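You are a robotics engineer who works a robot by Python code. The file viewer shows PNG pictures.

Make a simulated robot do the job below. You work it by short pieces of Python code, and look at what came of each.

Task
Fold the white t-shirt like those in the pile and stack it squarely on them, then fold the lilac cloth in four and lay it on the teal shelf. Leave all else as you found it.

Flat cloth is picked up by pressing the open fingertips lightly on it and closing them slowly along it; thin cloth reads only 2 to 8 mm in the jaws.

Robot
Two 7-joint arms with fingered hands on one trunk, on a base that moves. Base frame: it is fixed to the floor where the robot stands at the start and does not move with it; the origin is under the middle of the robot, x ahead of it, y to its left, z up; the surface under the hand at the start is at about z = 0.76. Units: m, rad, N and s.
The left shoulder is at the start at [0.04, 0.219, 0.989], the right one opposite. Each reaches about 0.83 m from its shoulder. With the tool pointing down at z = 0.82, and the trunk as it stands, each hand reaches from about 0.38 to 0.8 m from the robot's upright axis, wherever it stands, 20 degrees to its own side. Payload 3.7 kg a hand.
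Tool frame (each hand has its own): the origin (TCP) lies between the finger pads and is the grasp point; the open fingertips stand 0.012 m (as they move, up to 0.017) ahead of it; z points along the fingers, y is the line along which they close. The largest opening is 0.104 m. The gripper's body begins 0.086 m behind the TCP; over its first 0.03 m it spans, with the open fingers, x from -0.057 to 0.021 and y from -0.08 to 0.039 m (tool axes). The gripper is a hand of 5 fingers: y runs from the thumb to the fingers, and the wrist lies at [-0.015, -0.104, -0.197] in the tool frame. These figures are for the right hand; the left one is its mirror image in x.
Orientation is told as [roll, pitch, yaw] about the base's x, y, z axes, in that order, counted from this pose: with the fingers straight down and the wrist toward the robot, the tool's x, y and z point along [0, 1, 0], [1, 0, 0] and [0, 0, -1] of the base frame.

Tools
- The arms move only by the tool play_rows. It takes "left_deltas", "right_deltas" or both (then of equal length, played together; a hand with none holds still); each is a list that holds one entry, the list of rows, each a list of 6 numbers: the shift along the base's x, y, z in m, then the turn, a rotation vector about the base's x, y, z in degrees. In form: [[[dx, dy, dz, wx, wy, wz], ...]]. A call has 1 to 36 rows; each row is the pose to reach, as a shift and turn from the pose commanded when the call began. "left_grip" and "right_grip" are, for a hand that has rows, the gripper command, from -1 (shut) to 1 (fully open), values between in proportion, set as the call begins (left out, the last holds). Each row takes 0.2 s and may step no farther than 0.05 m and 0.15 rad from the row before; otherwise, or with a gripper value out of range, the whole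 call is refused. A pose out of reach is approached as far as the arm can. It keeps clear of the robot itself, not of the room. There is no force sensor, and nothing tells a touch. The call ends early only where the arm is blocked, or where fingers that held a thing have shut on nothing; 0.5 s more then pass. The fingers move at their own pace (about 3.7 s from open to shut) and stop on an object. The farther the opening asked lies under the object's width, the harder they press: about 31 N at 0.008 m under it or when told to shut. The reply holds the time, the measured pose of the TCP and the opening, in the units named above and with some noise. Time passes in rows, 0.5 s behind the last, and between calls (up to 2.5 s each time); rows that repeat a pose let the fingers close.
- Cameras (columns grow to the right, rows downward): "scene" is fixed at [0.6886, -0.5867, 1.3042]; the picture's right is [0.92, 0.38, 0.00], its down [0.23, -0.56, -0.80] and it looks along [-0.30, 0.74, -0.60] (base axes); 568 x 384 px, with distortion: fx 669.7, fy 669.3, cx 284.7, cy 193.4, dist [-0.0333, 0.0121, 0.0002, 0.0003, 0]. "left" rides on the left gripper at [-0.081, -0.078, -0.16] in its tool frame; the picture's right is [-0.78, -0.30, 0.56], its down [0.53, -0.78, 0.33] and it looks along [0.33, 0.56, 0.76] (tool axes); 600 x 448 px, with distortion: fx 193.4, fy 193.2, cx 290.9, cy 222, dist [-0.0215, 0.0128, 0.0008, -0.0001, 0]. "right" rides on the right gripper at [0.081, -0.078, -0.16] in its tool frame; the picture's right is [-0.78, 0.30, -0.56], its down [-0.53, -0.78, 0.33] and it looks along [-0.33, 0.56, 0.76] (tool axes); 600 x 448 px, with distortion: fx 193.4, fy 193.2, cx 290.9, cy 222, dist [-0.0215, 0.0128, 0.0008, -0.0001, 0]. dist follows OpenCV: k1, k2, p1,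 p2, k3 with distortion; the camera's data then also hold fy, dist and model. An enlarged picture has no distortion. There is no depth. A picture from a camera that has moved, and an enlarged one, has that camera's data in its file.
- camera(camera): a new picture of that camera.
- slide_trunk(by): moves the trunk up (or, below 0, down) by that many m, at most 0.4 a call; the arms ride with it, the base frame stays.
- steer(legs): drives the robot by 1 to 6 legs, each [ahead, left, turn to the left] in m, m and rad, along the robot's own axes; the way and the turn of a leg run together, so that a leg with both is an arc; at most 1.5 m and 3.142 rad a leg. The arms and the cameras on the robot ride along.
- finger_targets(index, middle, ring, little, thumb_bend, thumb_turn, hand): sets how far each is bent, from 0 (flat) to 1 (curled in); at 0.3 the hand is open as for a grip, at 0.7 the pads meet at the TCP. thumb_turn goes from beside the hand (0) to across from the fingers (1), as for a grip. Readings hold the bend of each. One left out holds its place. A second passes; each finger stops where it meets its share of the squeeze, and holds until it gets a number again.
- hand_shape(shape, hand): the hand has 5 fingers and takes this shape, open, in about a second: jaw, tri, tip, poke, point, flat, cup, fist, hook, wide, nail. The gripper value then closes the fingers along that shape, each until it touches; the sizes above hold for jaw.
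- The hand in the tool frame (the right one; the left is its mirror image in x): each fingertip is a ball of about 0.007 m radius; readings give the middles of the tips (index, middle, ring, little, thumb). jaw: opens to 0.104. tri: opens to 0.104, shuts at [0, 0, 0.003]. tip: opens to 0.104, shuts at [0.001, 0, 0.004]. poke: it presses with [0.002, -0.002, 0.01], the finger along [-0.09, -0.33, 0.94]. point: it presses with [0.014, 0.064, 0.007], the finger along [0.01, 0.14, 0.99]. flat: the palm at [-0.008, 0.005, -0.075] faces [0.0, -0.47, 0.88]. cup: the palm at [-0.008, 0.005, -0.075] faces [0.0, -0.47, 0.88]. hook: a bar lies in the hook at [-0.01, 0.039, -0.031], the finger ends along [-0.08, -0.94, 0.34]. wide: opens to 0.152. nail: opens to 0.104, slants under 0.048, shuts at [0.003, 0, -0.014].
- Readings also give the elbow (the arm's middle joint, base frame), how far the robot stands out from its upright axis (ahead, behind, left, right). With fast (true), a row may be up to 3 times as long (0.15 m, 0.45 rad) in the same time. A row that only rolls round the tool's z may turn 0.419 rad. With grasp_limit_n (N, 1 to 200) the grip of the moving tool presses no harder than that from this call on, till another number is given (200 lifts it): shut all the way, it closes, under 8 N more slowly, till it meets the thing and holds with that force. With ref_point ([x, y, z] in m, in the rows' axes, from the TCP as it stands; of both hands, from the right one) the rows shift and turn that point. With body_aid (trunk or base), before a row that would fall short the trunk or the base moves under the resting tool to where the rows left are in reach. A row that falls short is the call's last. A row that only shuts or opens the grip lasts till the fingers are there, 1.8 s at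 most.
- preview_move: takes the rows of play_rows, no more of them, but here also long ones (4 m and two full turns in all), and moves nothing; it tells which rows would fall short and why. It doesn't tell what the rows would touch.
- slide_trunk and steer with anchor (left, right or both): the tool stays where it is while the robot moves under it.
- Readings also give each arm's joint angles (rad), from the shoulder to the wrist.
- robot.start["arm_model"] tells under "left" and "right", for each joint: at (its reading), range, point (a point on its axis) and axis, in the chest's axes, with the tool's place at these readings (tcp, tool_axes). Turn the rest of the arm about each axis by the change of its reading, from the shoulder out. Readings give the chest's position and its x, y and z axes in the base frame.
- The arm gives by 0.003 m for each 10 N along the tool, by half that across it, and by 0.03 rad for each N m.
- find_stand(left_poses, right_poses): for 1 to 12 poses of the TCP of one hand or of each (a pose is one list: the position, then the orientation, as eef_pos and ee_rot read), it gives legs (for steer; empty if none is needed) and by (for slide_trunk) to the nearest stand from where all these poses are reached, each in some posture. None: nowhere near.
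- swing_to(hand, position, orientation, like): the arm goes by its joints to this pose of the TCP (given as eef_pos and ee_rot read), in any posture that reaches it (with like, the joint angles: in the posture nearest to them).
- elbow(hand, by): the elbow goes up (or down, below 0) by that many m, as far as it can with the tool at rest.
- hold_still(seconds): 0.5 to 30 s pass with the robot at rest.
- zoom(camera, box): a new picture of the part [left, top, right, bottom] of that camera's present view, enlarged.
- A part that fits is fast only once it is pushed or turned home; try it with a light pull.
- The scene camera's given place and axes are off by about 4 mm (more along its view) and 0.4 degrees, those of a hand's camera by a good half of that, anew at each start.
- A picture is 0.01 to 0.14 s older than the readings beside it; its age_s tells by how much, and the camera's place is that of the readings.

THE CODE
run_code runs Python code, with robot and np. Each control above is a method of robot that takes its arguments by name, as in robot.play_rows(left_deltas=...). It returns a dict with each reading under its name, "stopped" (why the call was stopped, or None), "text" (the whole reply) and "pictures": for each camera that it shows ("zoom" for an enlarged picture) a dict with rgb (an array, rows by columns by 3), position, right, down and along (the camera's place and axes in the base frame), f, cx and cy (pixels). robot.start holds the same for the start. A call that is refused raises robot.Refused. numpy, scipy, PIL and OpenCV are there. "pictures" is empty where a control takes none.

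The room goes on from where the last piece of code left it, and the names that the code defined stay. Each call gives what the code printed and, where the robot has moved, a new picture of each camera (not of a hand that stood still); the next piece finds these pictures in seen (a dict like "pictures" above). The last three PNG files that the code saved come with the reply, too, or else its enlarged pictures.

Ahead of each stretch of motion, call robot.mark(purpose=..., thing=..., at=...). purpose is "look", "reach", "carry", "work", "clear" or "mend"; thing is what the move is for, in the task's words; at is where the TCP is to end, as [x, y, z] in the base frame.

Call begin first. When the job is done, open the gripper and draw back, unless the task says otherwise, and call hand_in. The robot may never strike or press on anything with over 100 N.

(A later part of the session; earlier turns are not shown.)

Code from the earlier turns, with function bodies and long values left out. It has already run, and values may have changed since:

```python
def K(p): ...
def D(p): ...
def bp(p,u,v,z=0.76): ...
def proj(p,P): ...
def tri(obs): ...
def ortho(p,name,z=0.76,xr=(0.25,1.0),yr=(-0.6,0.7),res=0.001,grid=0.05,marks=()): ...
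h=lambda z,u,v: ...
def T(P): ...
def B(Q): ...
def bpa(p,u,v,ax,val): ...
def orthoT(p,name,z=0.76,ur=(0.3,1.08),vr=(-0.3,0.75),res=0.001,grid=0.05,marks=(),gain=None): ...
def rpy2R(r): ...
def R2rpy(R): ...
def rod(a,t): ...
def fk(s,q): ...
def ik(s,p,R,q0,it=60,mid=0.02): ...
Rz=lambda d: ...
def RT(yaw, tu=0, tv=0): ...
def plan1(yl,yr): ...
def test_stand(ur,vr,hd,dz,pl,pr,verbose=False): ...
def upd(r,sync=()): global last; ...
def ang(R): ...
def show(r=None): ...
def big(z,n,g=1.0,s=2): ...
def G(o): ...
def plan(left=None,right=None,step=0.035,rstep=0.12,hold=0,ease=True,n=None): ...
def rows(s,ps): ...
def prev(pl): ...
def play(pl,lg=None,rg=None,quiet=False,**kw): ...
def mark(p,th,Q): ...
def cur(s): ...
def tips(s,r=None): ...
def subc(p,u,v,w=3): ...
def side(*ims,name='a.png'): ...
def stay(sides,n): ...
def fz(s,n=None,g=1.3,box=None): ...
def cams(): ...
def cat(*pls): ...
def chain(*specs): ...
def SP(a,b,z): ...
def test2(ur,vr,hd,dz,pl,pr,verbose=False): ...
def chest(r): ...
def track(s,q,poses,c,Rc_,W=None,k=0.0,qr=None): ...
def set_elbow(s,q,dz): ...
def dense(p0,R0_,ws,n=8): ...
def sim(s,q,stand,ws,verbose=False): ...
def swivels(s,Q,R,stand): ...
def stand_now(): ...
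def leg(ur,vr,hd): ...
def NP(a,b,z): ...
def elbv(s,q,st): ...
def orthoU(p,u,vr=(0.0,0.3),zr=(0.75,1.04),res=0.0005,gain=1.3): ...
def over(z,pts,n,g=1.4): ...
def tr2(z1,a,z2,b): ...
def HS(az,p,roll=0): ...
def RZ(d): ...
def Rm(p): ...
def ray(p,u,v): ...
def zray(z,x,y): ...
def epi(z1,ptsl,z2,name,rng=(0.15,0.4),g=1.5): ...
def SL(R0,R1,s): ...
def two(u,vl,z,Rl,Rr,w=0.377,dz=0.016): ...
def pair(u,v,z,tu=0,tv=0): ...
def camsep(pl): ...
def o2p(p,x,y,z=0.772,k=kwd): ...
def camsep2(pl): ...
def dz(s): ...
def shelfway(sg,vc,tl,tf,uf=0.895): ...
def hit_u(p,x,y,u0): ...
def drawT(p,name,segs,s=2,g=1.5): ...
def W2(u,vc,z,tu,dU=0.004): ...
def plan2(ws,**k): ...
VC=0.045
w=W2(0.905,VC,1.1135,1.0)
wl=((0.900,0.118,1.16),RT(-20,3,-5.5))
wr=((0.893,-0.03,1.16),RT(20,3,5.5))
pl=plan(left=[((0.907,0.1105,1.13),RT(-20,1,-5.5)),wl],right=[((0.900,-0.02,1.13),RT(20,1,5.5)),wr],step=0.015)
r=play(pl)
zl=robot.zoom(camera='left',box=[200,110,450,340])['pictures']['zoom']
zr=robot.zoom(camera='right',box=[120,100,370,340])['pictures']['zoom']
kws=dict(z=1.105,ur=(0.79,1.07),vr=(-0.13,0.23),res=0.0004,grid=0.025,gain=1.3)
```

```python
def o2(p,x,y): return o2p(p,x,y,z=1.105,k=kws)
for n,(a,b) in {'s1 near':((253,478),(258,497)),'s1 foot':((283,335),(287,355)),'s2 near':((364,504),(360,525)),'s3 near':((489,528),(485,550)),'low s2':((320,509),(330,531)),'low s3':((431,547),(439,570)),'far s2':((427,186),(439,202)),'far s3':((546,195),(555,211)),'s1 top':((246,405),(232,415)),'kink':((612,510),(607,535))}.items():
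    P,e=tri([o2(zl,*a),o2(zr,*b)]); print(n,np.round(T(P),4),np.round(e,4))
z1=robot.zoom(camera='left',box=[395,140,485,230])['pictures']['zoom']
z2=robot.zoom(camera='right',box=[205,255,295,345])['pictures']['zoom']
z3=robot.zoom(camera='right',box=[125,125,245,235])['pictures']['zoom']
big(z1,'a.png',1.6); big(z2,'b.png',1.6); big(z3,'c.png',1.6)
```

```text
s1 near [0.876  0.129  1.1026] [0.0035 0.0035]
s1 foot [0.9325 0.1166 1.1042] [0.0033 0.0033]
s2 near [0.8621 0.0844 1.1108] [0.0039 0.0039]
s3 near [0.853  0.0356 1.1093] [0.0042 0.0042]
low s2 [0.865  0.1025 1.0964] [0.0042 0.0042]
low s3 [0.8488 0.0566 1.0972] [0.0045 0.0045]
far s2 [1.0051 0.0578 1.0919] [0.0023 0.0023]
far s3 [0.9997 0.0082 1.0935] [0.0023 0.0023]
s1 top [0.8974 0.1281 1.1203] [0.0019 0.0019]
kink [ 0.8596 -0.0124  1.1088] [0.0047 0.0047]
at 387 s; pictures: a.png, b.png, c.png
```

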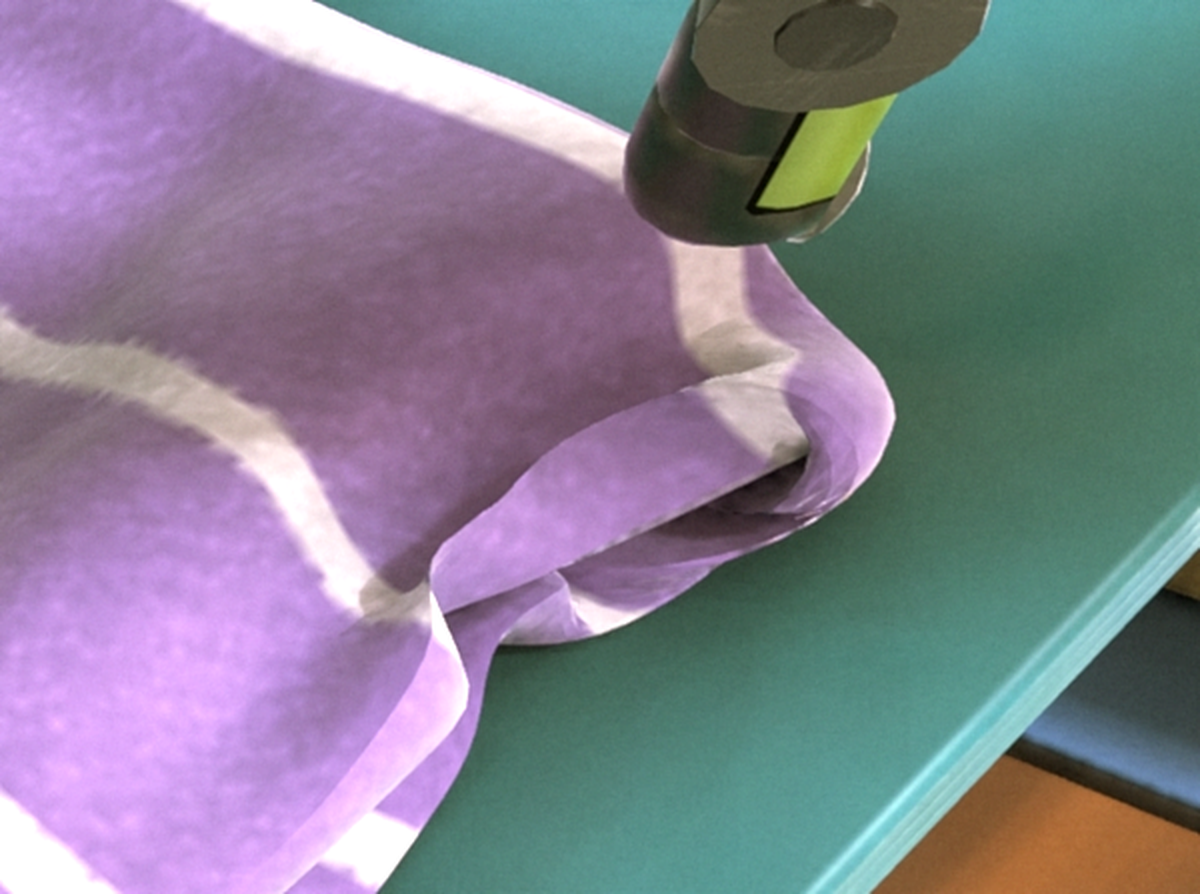

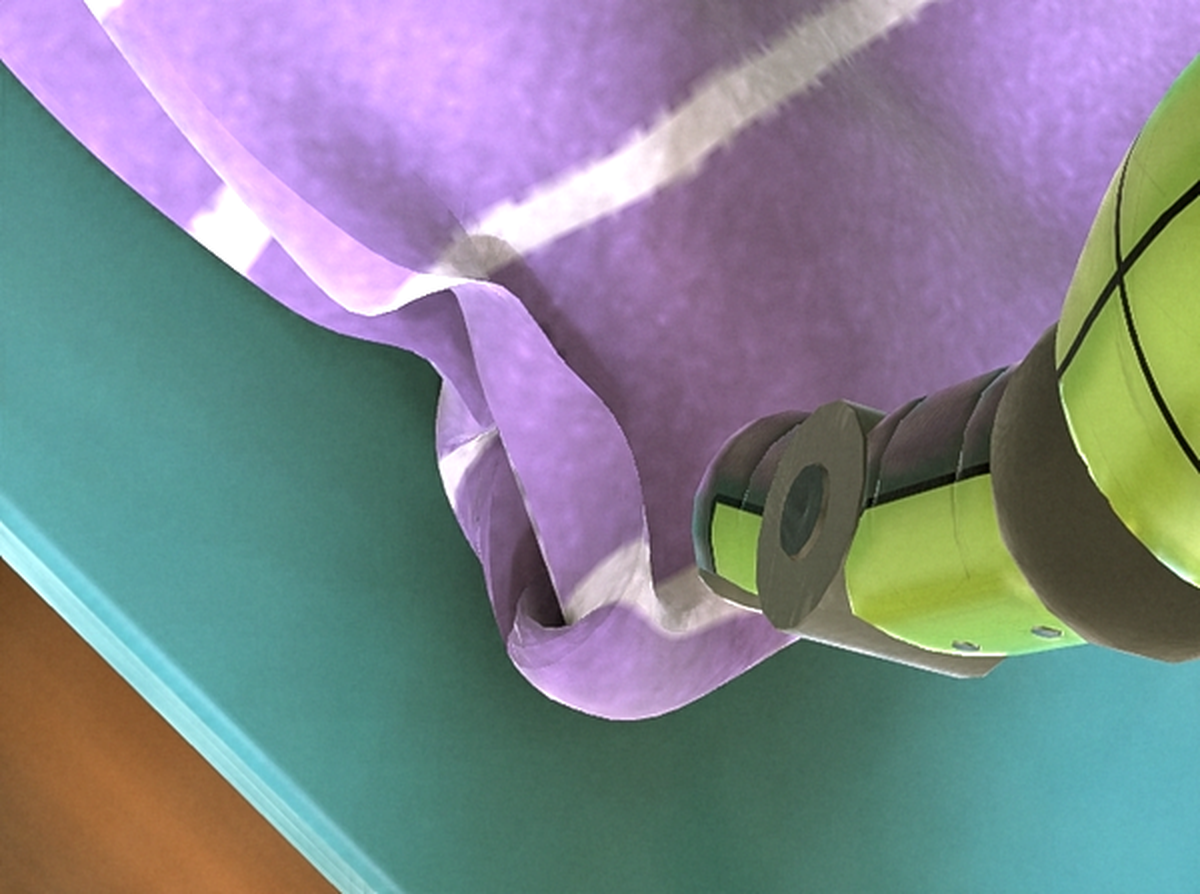

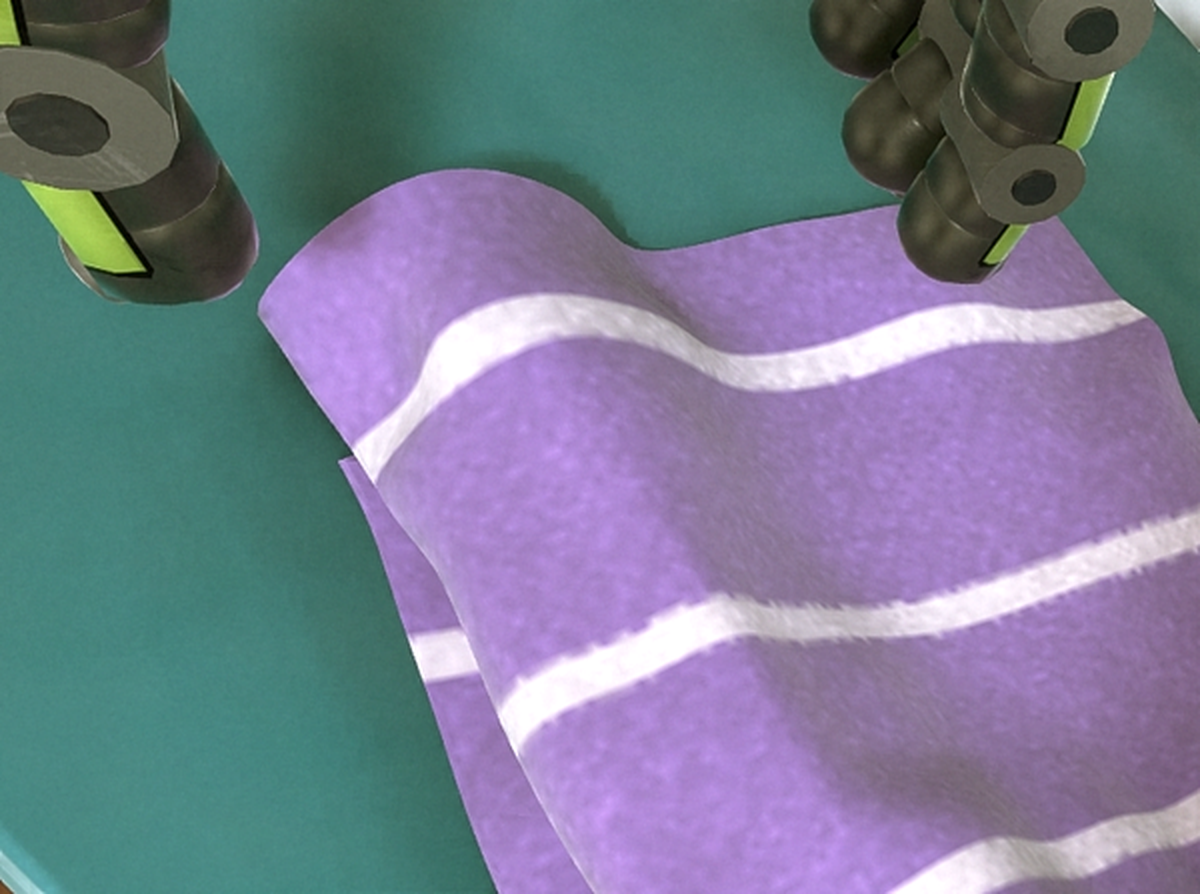

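```python
def tcp_for_thumb(Qt,R,op):
    return T(B(np.array(Qt))-R@np.array([0,-(op/2+0.007),0.0047]))
RLs=RT(-20,0.5,-5.5); RRs=RT(20,10,5.5)
L0=tcp_for_thumb((0.881,0.110,1.1065),RLs,0.048); R0s=tcp_for_thumb((0.867,-0.050,1.1075),RRs,0.074)
print(L0,R0s)
pl=plan(left=[(L0+[0,0.002,0.022],RLs),(L0,RLs)],right=[(R0s+[0,0,0.022],RRs),(R0s,RRs)],step=0.012)
t=prev(pl); print(camsep2(pl))
if 'every row' in t:
    mark('mend','lilac cloth',L0)
    r=play(pl,lg=G(0.048))
    print(tips('left')); print(tips('right'))
    zl=robot.zoom(camera='left',box=[200,110,450,340])['pictures']['zoom']
    zr=robot.zoom(camera='right',box=[120,100,370,340])['pictures']['zoom']
    big(zl,'a.png',1.3); big(zr,'b.png',1.3)
```

```text
[0.9101 0.0999 1.1124] [ 0.9068 -0.0358  1.1207]
PREVIEW 6 rows: every row is in reach
left fingertips at the last pose, as now bent (base frame): [[0.906, -0.28, 1.112], [0.917, -0.268, 1.11], [0.93, -0.256, 1.112], [0.941, -0.244, 1.124], [0.848, -0.22, 1.108]]
right fingertips at the last pose, as now bent (base frame): [[0.87, -0.368, 1.126], [0.869, -0.385, 1.126], [0.868, -0.402, 1.129], [0.866, -0.417, 1.142], [0.782, -0.371, 1.11]]
[0.078 0.075 0.075 0.075 0.074 0.074]
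t 389.6 stopped None robot [0.2446, 0.0002, -0.39] chest [0.2479, -0.0008, 1.236]
  left [0.9082 0.1014 1.1141] cmd [0.9101 0.0999 1.1124] yaw -20 z [ 0.01 -0.1  -0.99] open 0.0476 q [1.552, 0.166, -1.229, 0.92, 1.159, -1.152, 0.419] elb [0.58 0.35 1.24]
  right [ 0.9042 -0.0344  1.1222] cmd [ 0.9068 -0.0358  1.1207] yaw 20 z [ 0.18  0.1  -0.98] open 0.0738 q [1.436, 0.511, -1.121, 1.283, 1.066, -1.093, 0.382] elb [ 0.55 -0.27  1.21]
[[0.9355 0.0851 1.1123]
 [0.9407 0.1012 1.1107]
 [0.9458 0.1167 1.1132]
 [0.9538 0.1318 1.1232]
 [0.8793 0.1118 1.1106]]
[[ 0.9426 -0.0135  1.1269]
 [ 0.9494 -0.0292  1.1271]
 [ 0.9542 -0.0461  1.1301]
 [ 0.9576 -0.0595  1.1429]
 [ 0.863  -0.0496  1.111 ]]
at 390 s; pictures: scene, right, left, a.png, b.png
```

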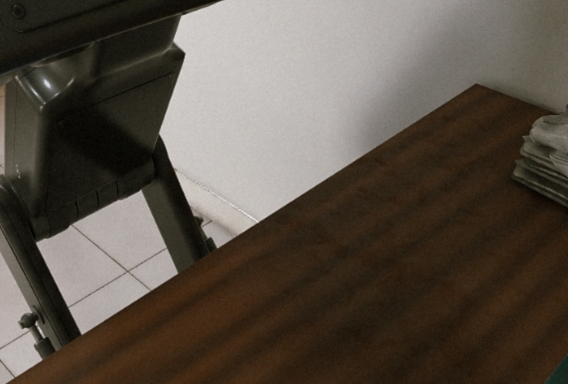

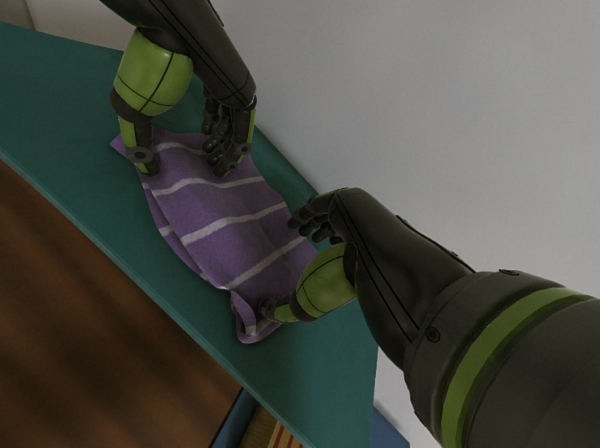

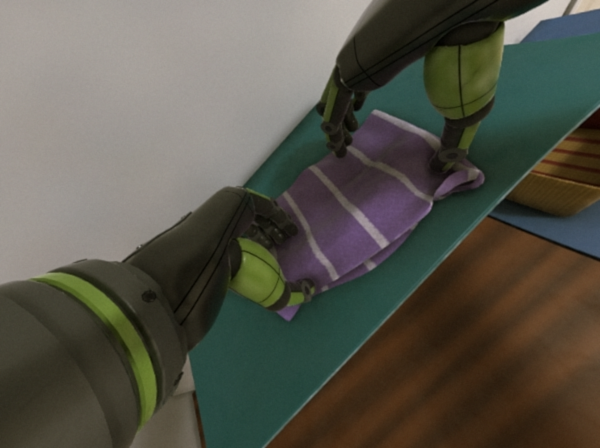

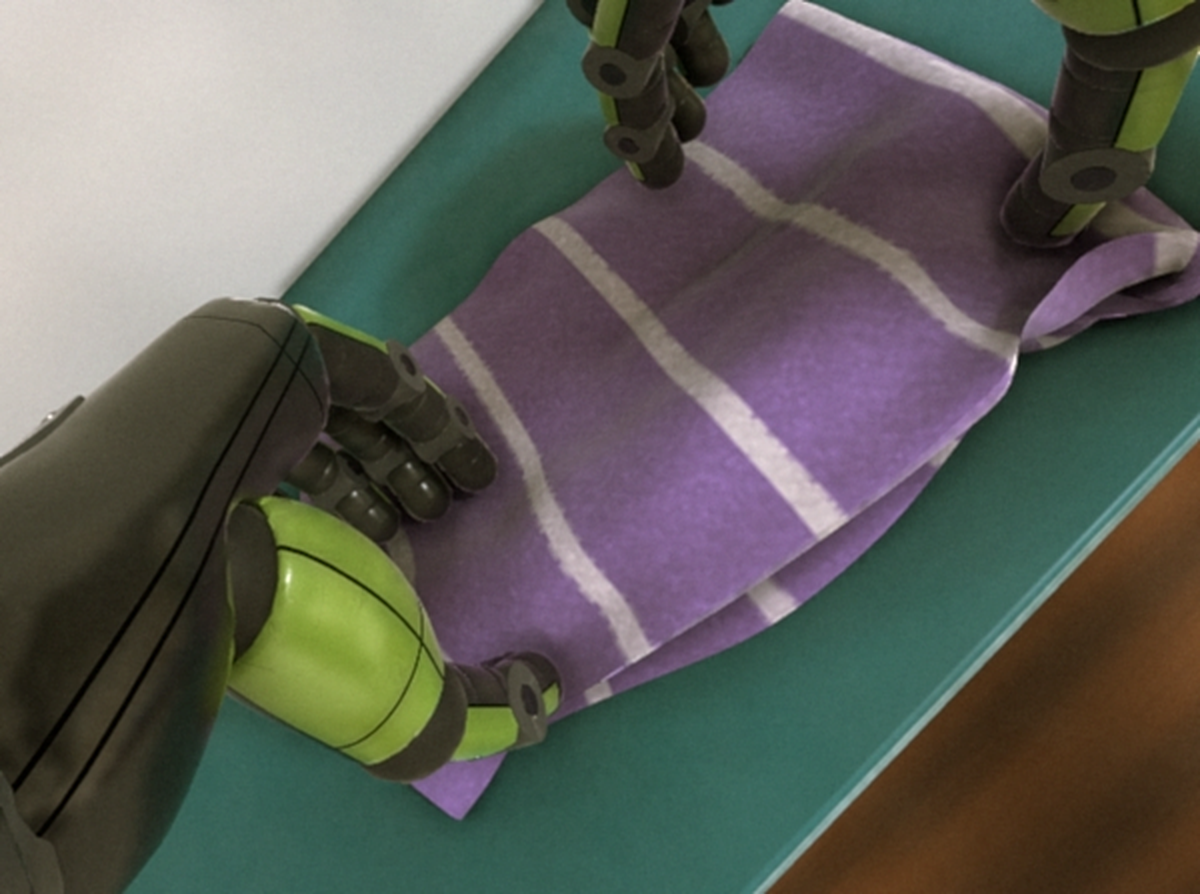

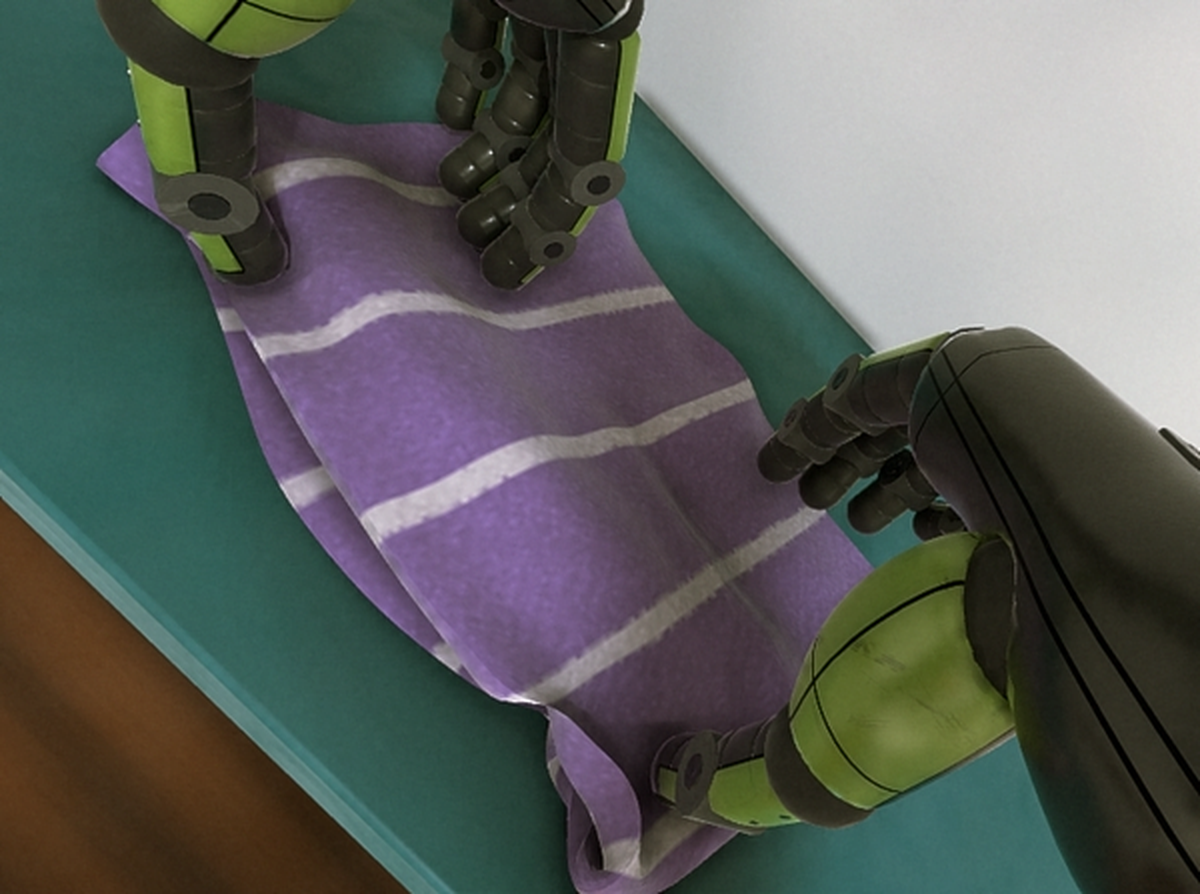

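```python
mark('mend','lilac cloth',R0s+[0.002,-0.017,0])
pl=plan(left=[(L0+[0.002,0.001,0.0003],RLs)],right=[(R0s+[0.002,-0.017,-0.0005],RRs)],n=5)
r=play(pl,lg=G(0.063))
print(tips('left')); print(tips('right'))
zl=robot.zoom(camera='left',box=[230,90,510,340])['pictures']['zoom']
zr=robot.zoom(camera='right',box=[90,110,370,370])['pictures']['zoom']
big(zl,'a.png',1.3); big(zr,'b.png',1.3)
```

```text
t 391.2 stopped None robot [0.2446, 0.0003, -0.39] chest [0.2481, -0.0006, 1.2359]
  left [0.9103 0.1021 1.1132] cmd [0.9121 0.1009 1.1127] yaw -20 z [ 0.01 -0.1  -1.  ] open 0.0441 q [1.552, 0.159, -1.227, 0.901, 1.162, -1.15, 0.407] elb [0.58 0.34 1.24]
  right [ 0.9071 -0.0511  1.1209] cmd [ 0.9088 -0.0528  1.1202] yaw 20 z [ 0.18  0.09 -0.98] open 0.0717 q [1.429, 0.538, -1.107, 1.269, 1.089, -1.086, 0.339] elb [ 0.54 -0.27  1.21]
[[0.934  0.0869 1.1122]
 [0.9416 0.1022 1.1108]
 [0.9459 0.119  1.1116]
 [0.9534 0.1333 1.1219]
 [0.886  0.1091 1.1108]]
[[ 0.9455 -0.0302  1.1255]
 [ 0.9523 -0.0459  1.1257]
 [ 0.9571 -0.0628  1.1287]
 [ 0.9605 -0.0763  1.1415]
 [ 0.8659 -0.0663  1.1098]]
at 391 s; pictures: scene, right, left, a.png, b.png
```

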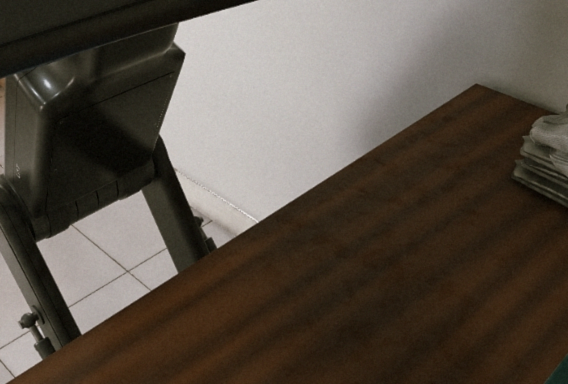

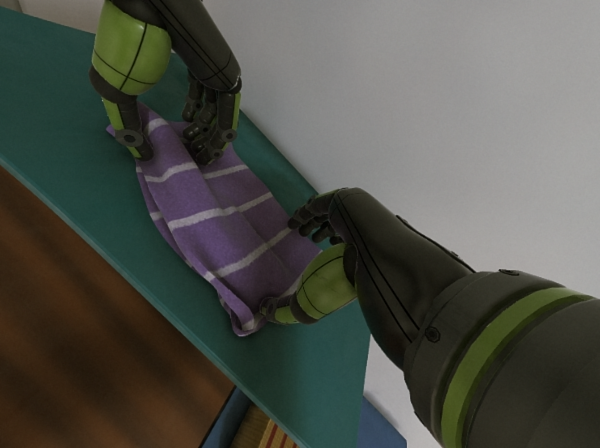

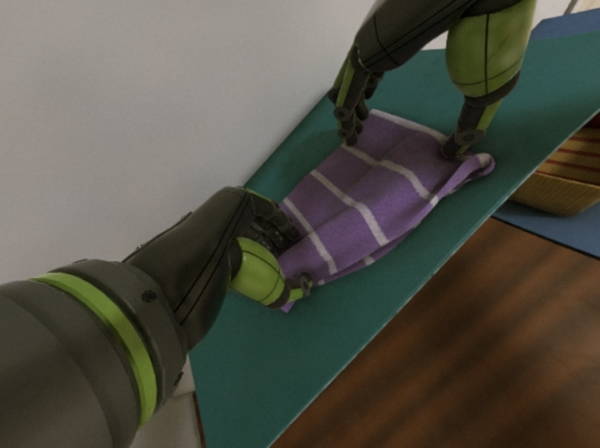

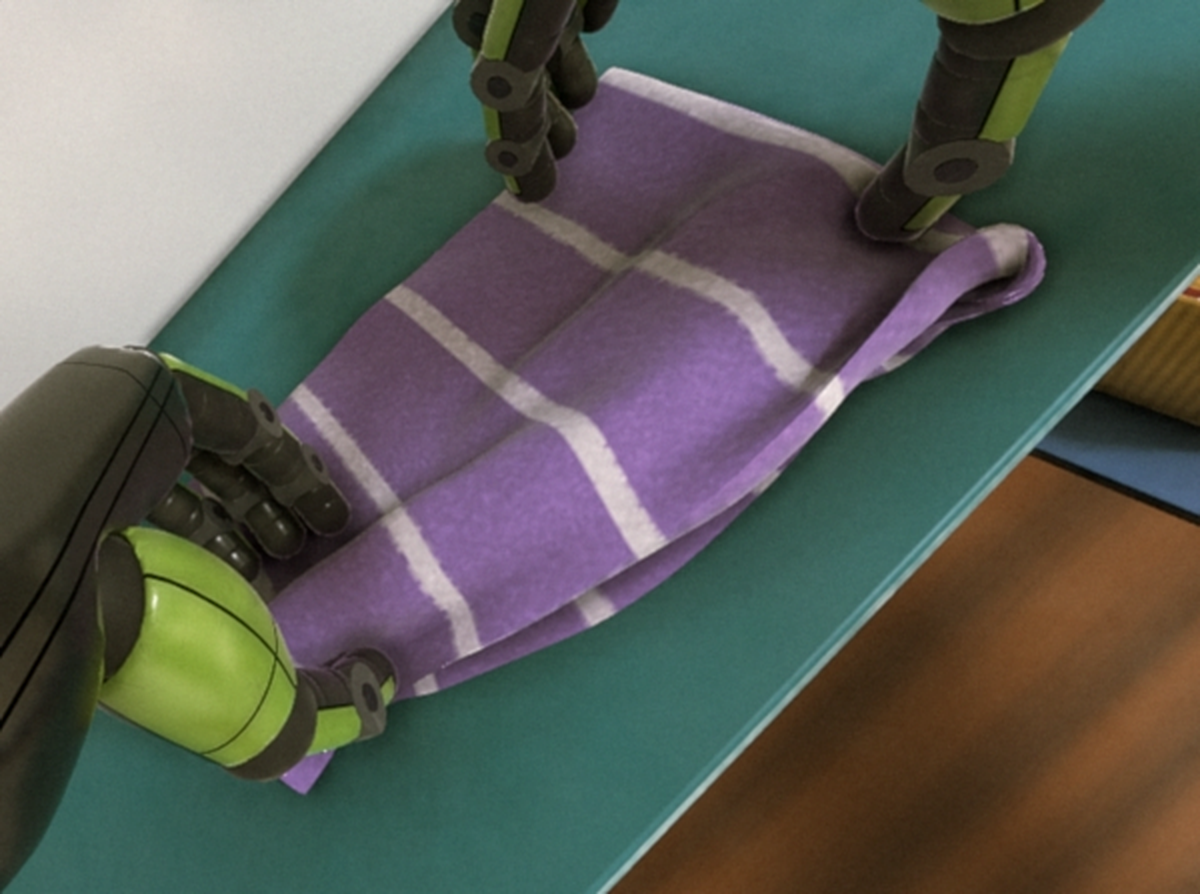

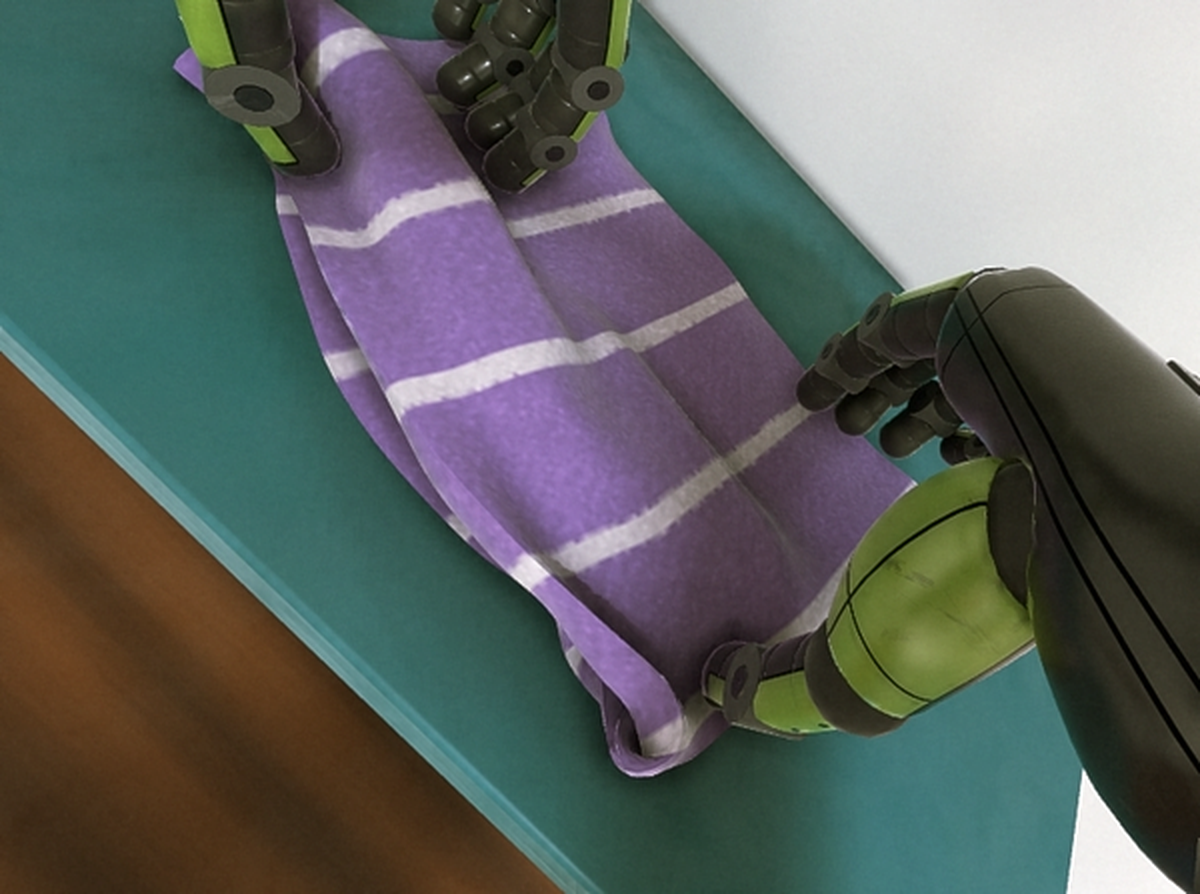

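```python
L1=L0+[0.003,0.001,0.0014]
mark('mend','lilac cloth',L1)
pl={'left':[(B(L1),RLs)]*7}
r=play(pl,lg=G(0.068))
print(tips('left'), last['left_bend'])
zl=robot.zoom(camera='left',box=[230,90,510,340])['pictures']['zoom']
zr=robot.zoom(camera='right',box=[90,110,370,370])['pictures']['zoom']
big(zl,'a.png',1.3); big(zr,'b.png',1.3)
```

```text
t 393.3 stopped None robot [0.2446, 0.0002, -0.39] chest [0.2482, -0.0007, 1.2359]
  left [0.9112 0.1019 1.1142] cmd [0.9131 0.1009 1.1138] yaw -20 z [ 0.01 -0.1  -1.  ] open 0.042 q [1.553, 0.157, -1.225, 0.895, 1.162, -1.148, 0.403] elb [0.58 0.34 1.24]
  right [ 0.9069 -0.0512  1.1214] cmd [ 0.9088 -0.0528  1.1202] yaw 20 z [ 0.17  0.09 -0.98] open 0.0766 q [1.429, 0.538, -1.107, 1.271, 1.089, -1.087, 0.339] elb [ 0.54 -0.27  1.21]
[[0.9333 0.0877 1.1124]
 [0.9418 0.1025 1.1112]
 [0.9433 0.1197 1.1126]
 [0.9501 0.1338 1.1233]
 [0.8869 0.1107 1.1107]] [0.56, 0.54, 0.58, 0.58, 0.54, 1.0]
at 394 s; pictures: scene, right, left, a.png, b.png
```

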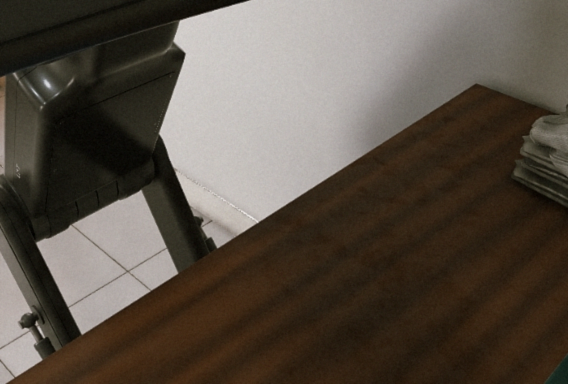

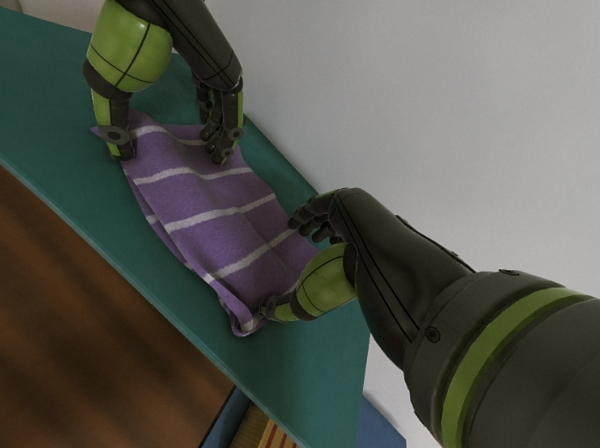

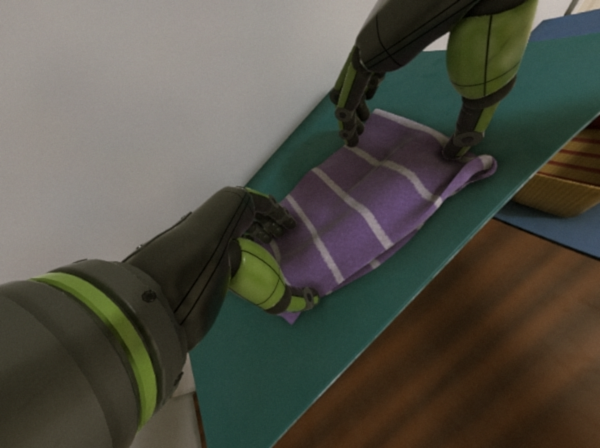

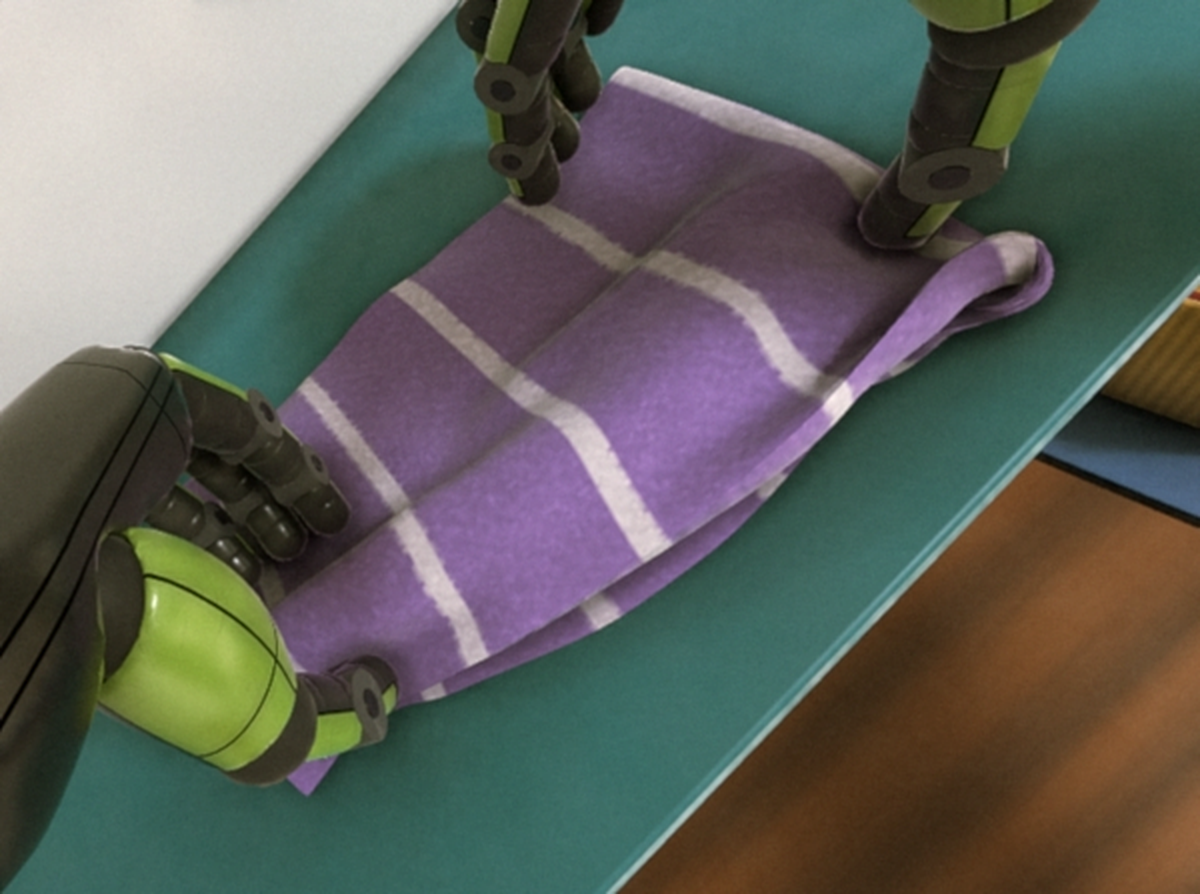

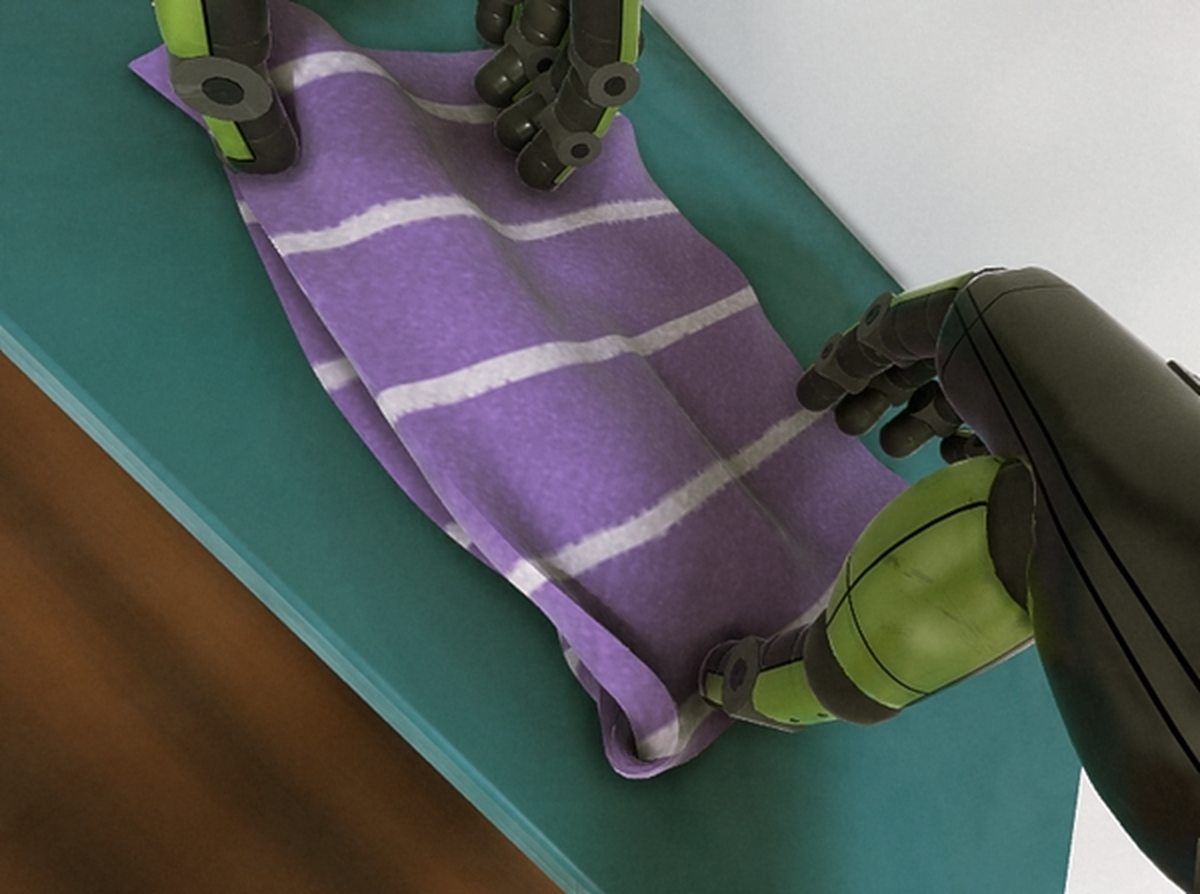

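```python
r=robot.camera(camera='right'); print(r['text'][:400])
zl=robot.zoom(camera='left',box=[230,90,510,340])['pictures']['zoom']
zr=robot.zoom(camera='right',box=[70,100,370,370])['pictures']['zoom']
big(zl,'a.png',1.3); big(zr,'b.png',1.3)
```

```text
taken
at 394 s; pictures: a.png, b.png
```

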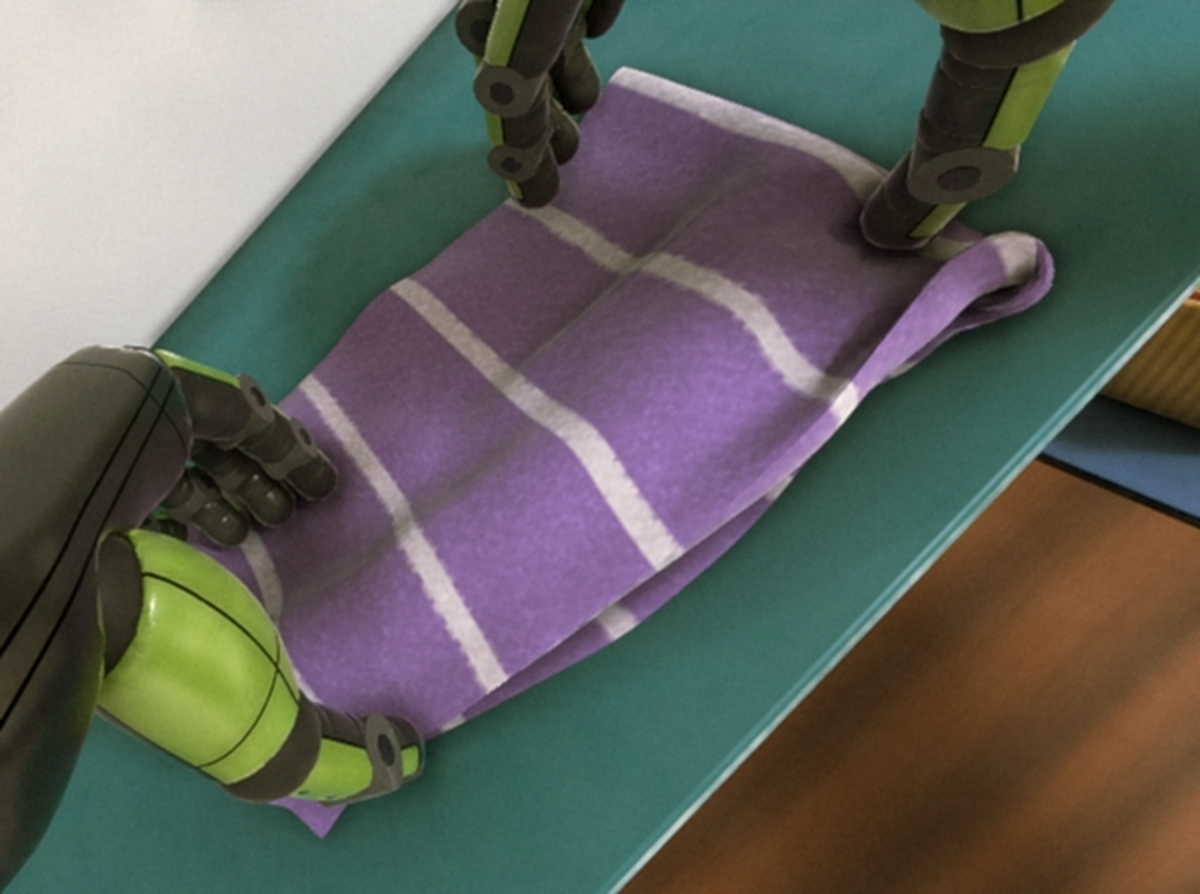

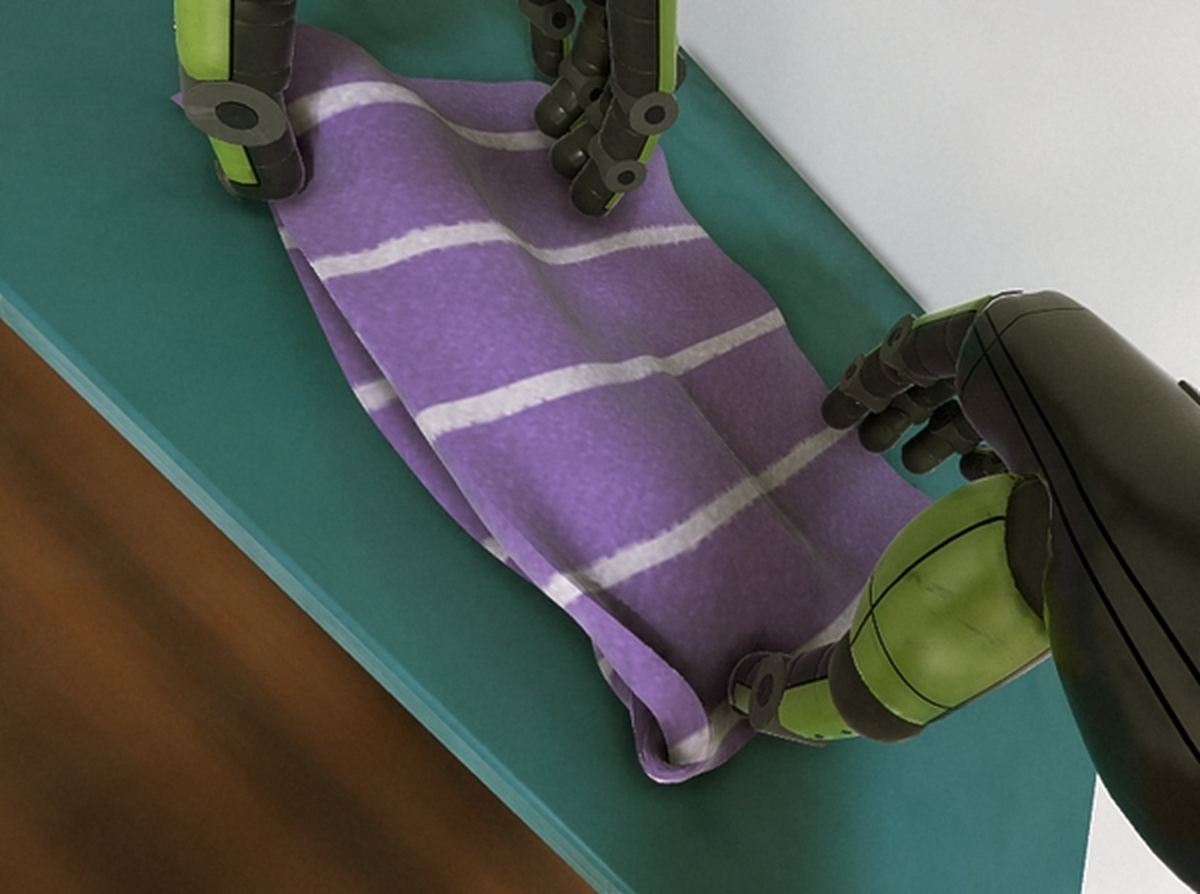

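```python
mark('clear','lilac cloth',(0.84,0.135,1.19))
pl=plan(left=[(L1+[0,0,0.025],RLs),((0.875,0.118,1.175),RT(-20,8,-5.5)),((0.84,0.135,1.19),RT(-20,12,-5.5))],
        right=[(R0s+[0.002,-0.017,0.025],RRs),((0.875,-0.062,1.178),RT(20,11,5.5)),((0.84,-0.07,1.19),RT(20,12,5.5))],step=0.025)
t=prev(pl)
if 'every row' in t:
    r=play(pl)
    zl=robot.zoom(camera='left',box=[230,70,450,260])['pictures']['zoom']
    zr=robot.zoom(camera='right',box=[130,70,350,260])['pictures']['zoom']
    orthoT(zl,'ol.png',**kws); orthoT(zr,'or.png',**kws); big(zr,'b.png',1.3)
```

```text
PREVIEW 6 rows: every row is in reach
left fingertips at the last pose, as now bent (base frame): [[0.854, -0.221, 1.196], [0.865, -0.209, 1.196], [0.876, -0.195, 1.2], [0.886, -0.183, 1.212], [0.797, -0.162, 1.178]]
right fingertips at the last pose, as now bent (base frame): [[0.795, -0.375, 1.197], [0.794, -0.392, 1.197], [0.793, -0.409, 1.2], [0.79, -0.423, 1.213], [0.708, -0.377, 1.178]]
t 396.3 stopped None robot [0.2446, 0.0002, -0.39] chest [0.2479, -0.0003, 1.2361]
  left [0.8378 0.1363 1.1905] cmd [0.84  0.135 1.19 ] yaw -20 z [ 0.21 -0.1  -0.97] open 0.0696 q [1.606, 0.466, -1.216, 1.545, 1.026, -1.258, 0.731] elb [0.56 0.44 1.25]
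  right [ 0.8372 -0.0687  1.1923] cmd [ 0.84 -0.07  1.19] yaw 20 z [ 0.21  0.09 -0.97] open 0.0721 q [1.508, 0.712, -1.059, 1.597, 1.134, -1.251, 0.482] elb [ 0.52 -0.32  1.23]
at 396 s; pictures: scene, right, left, ol.png, or.png, b.png
```

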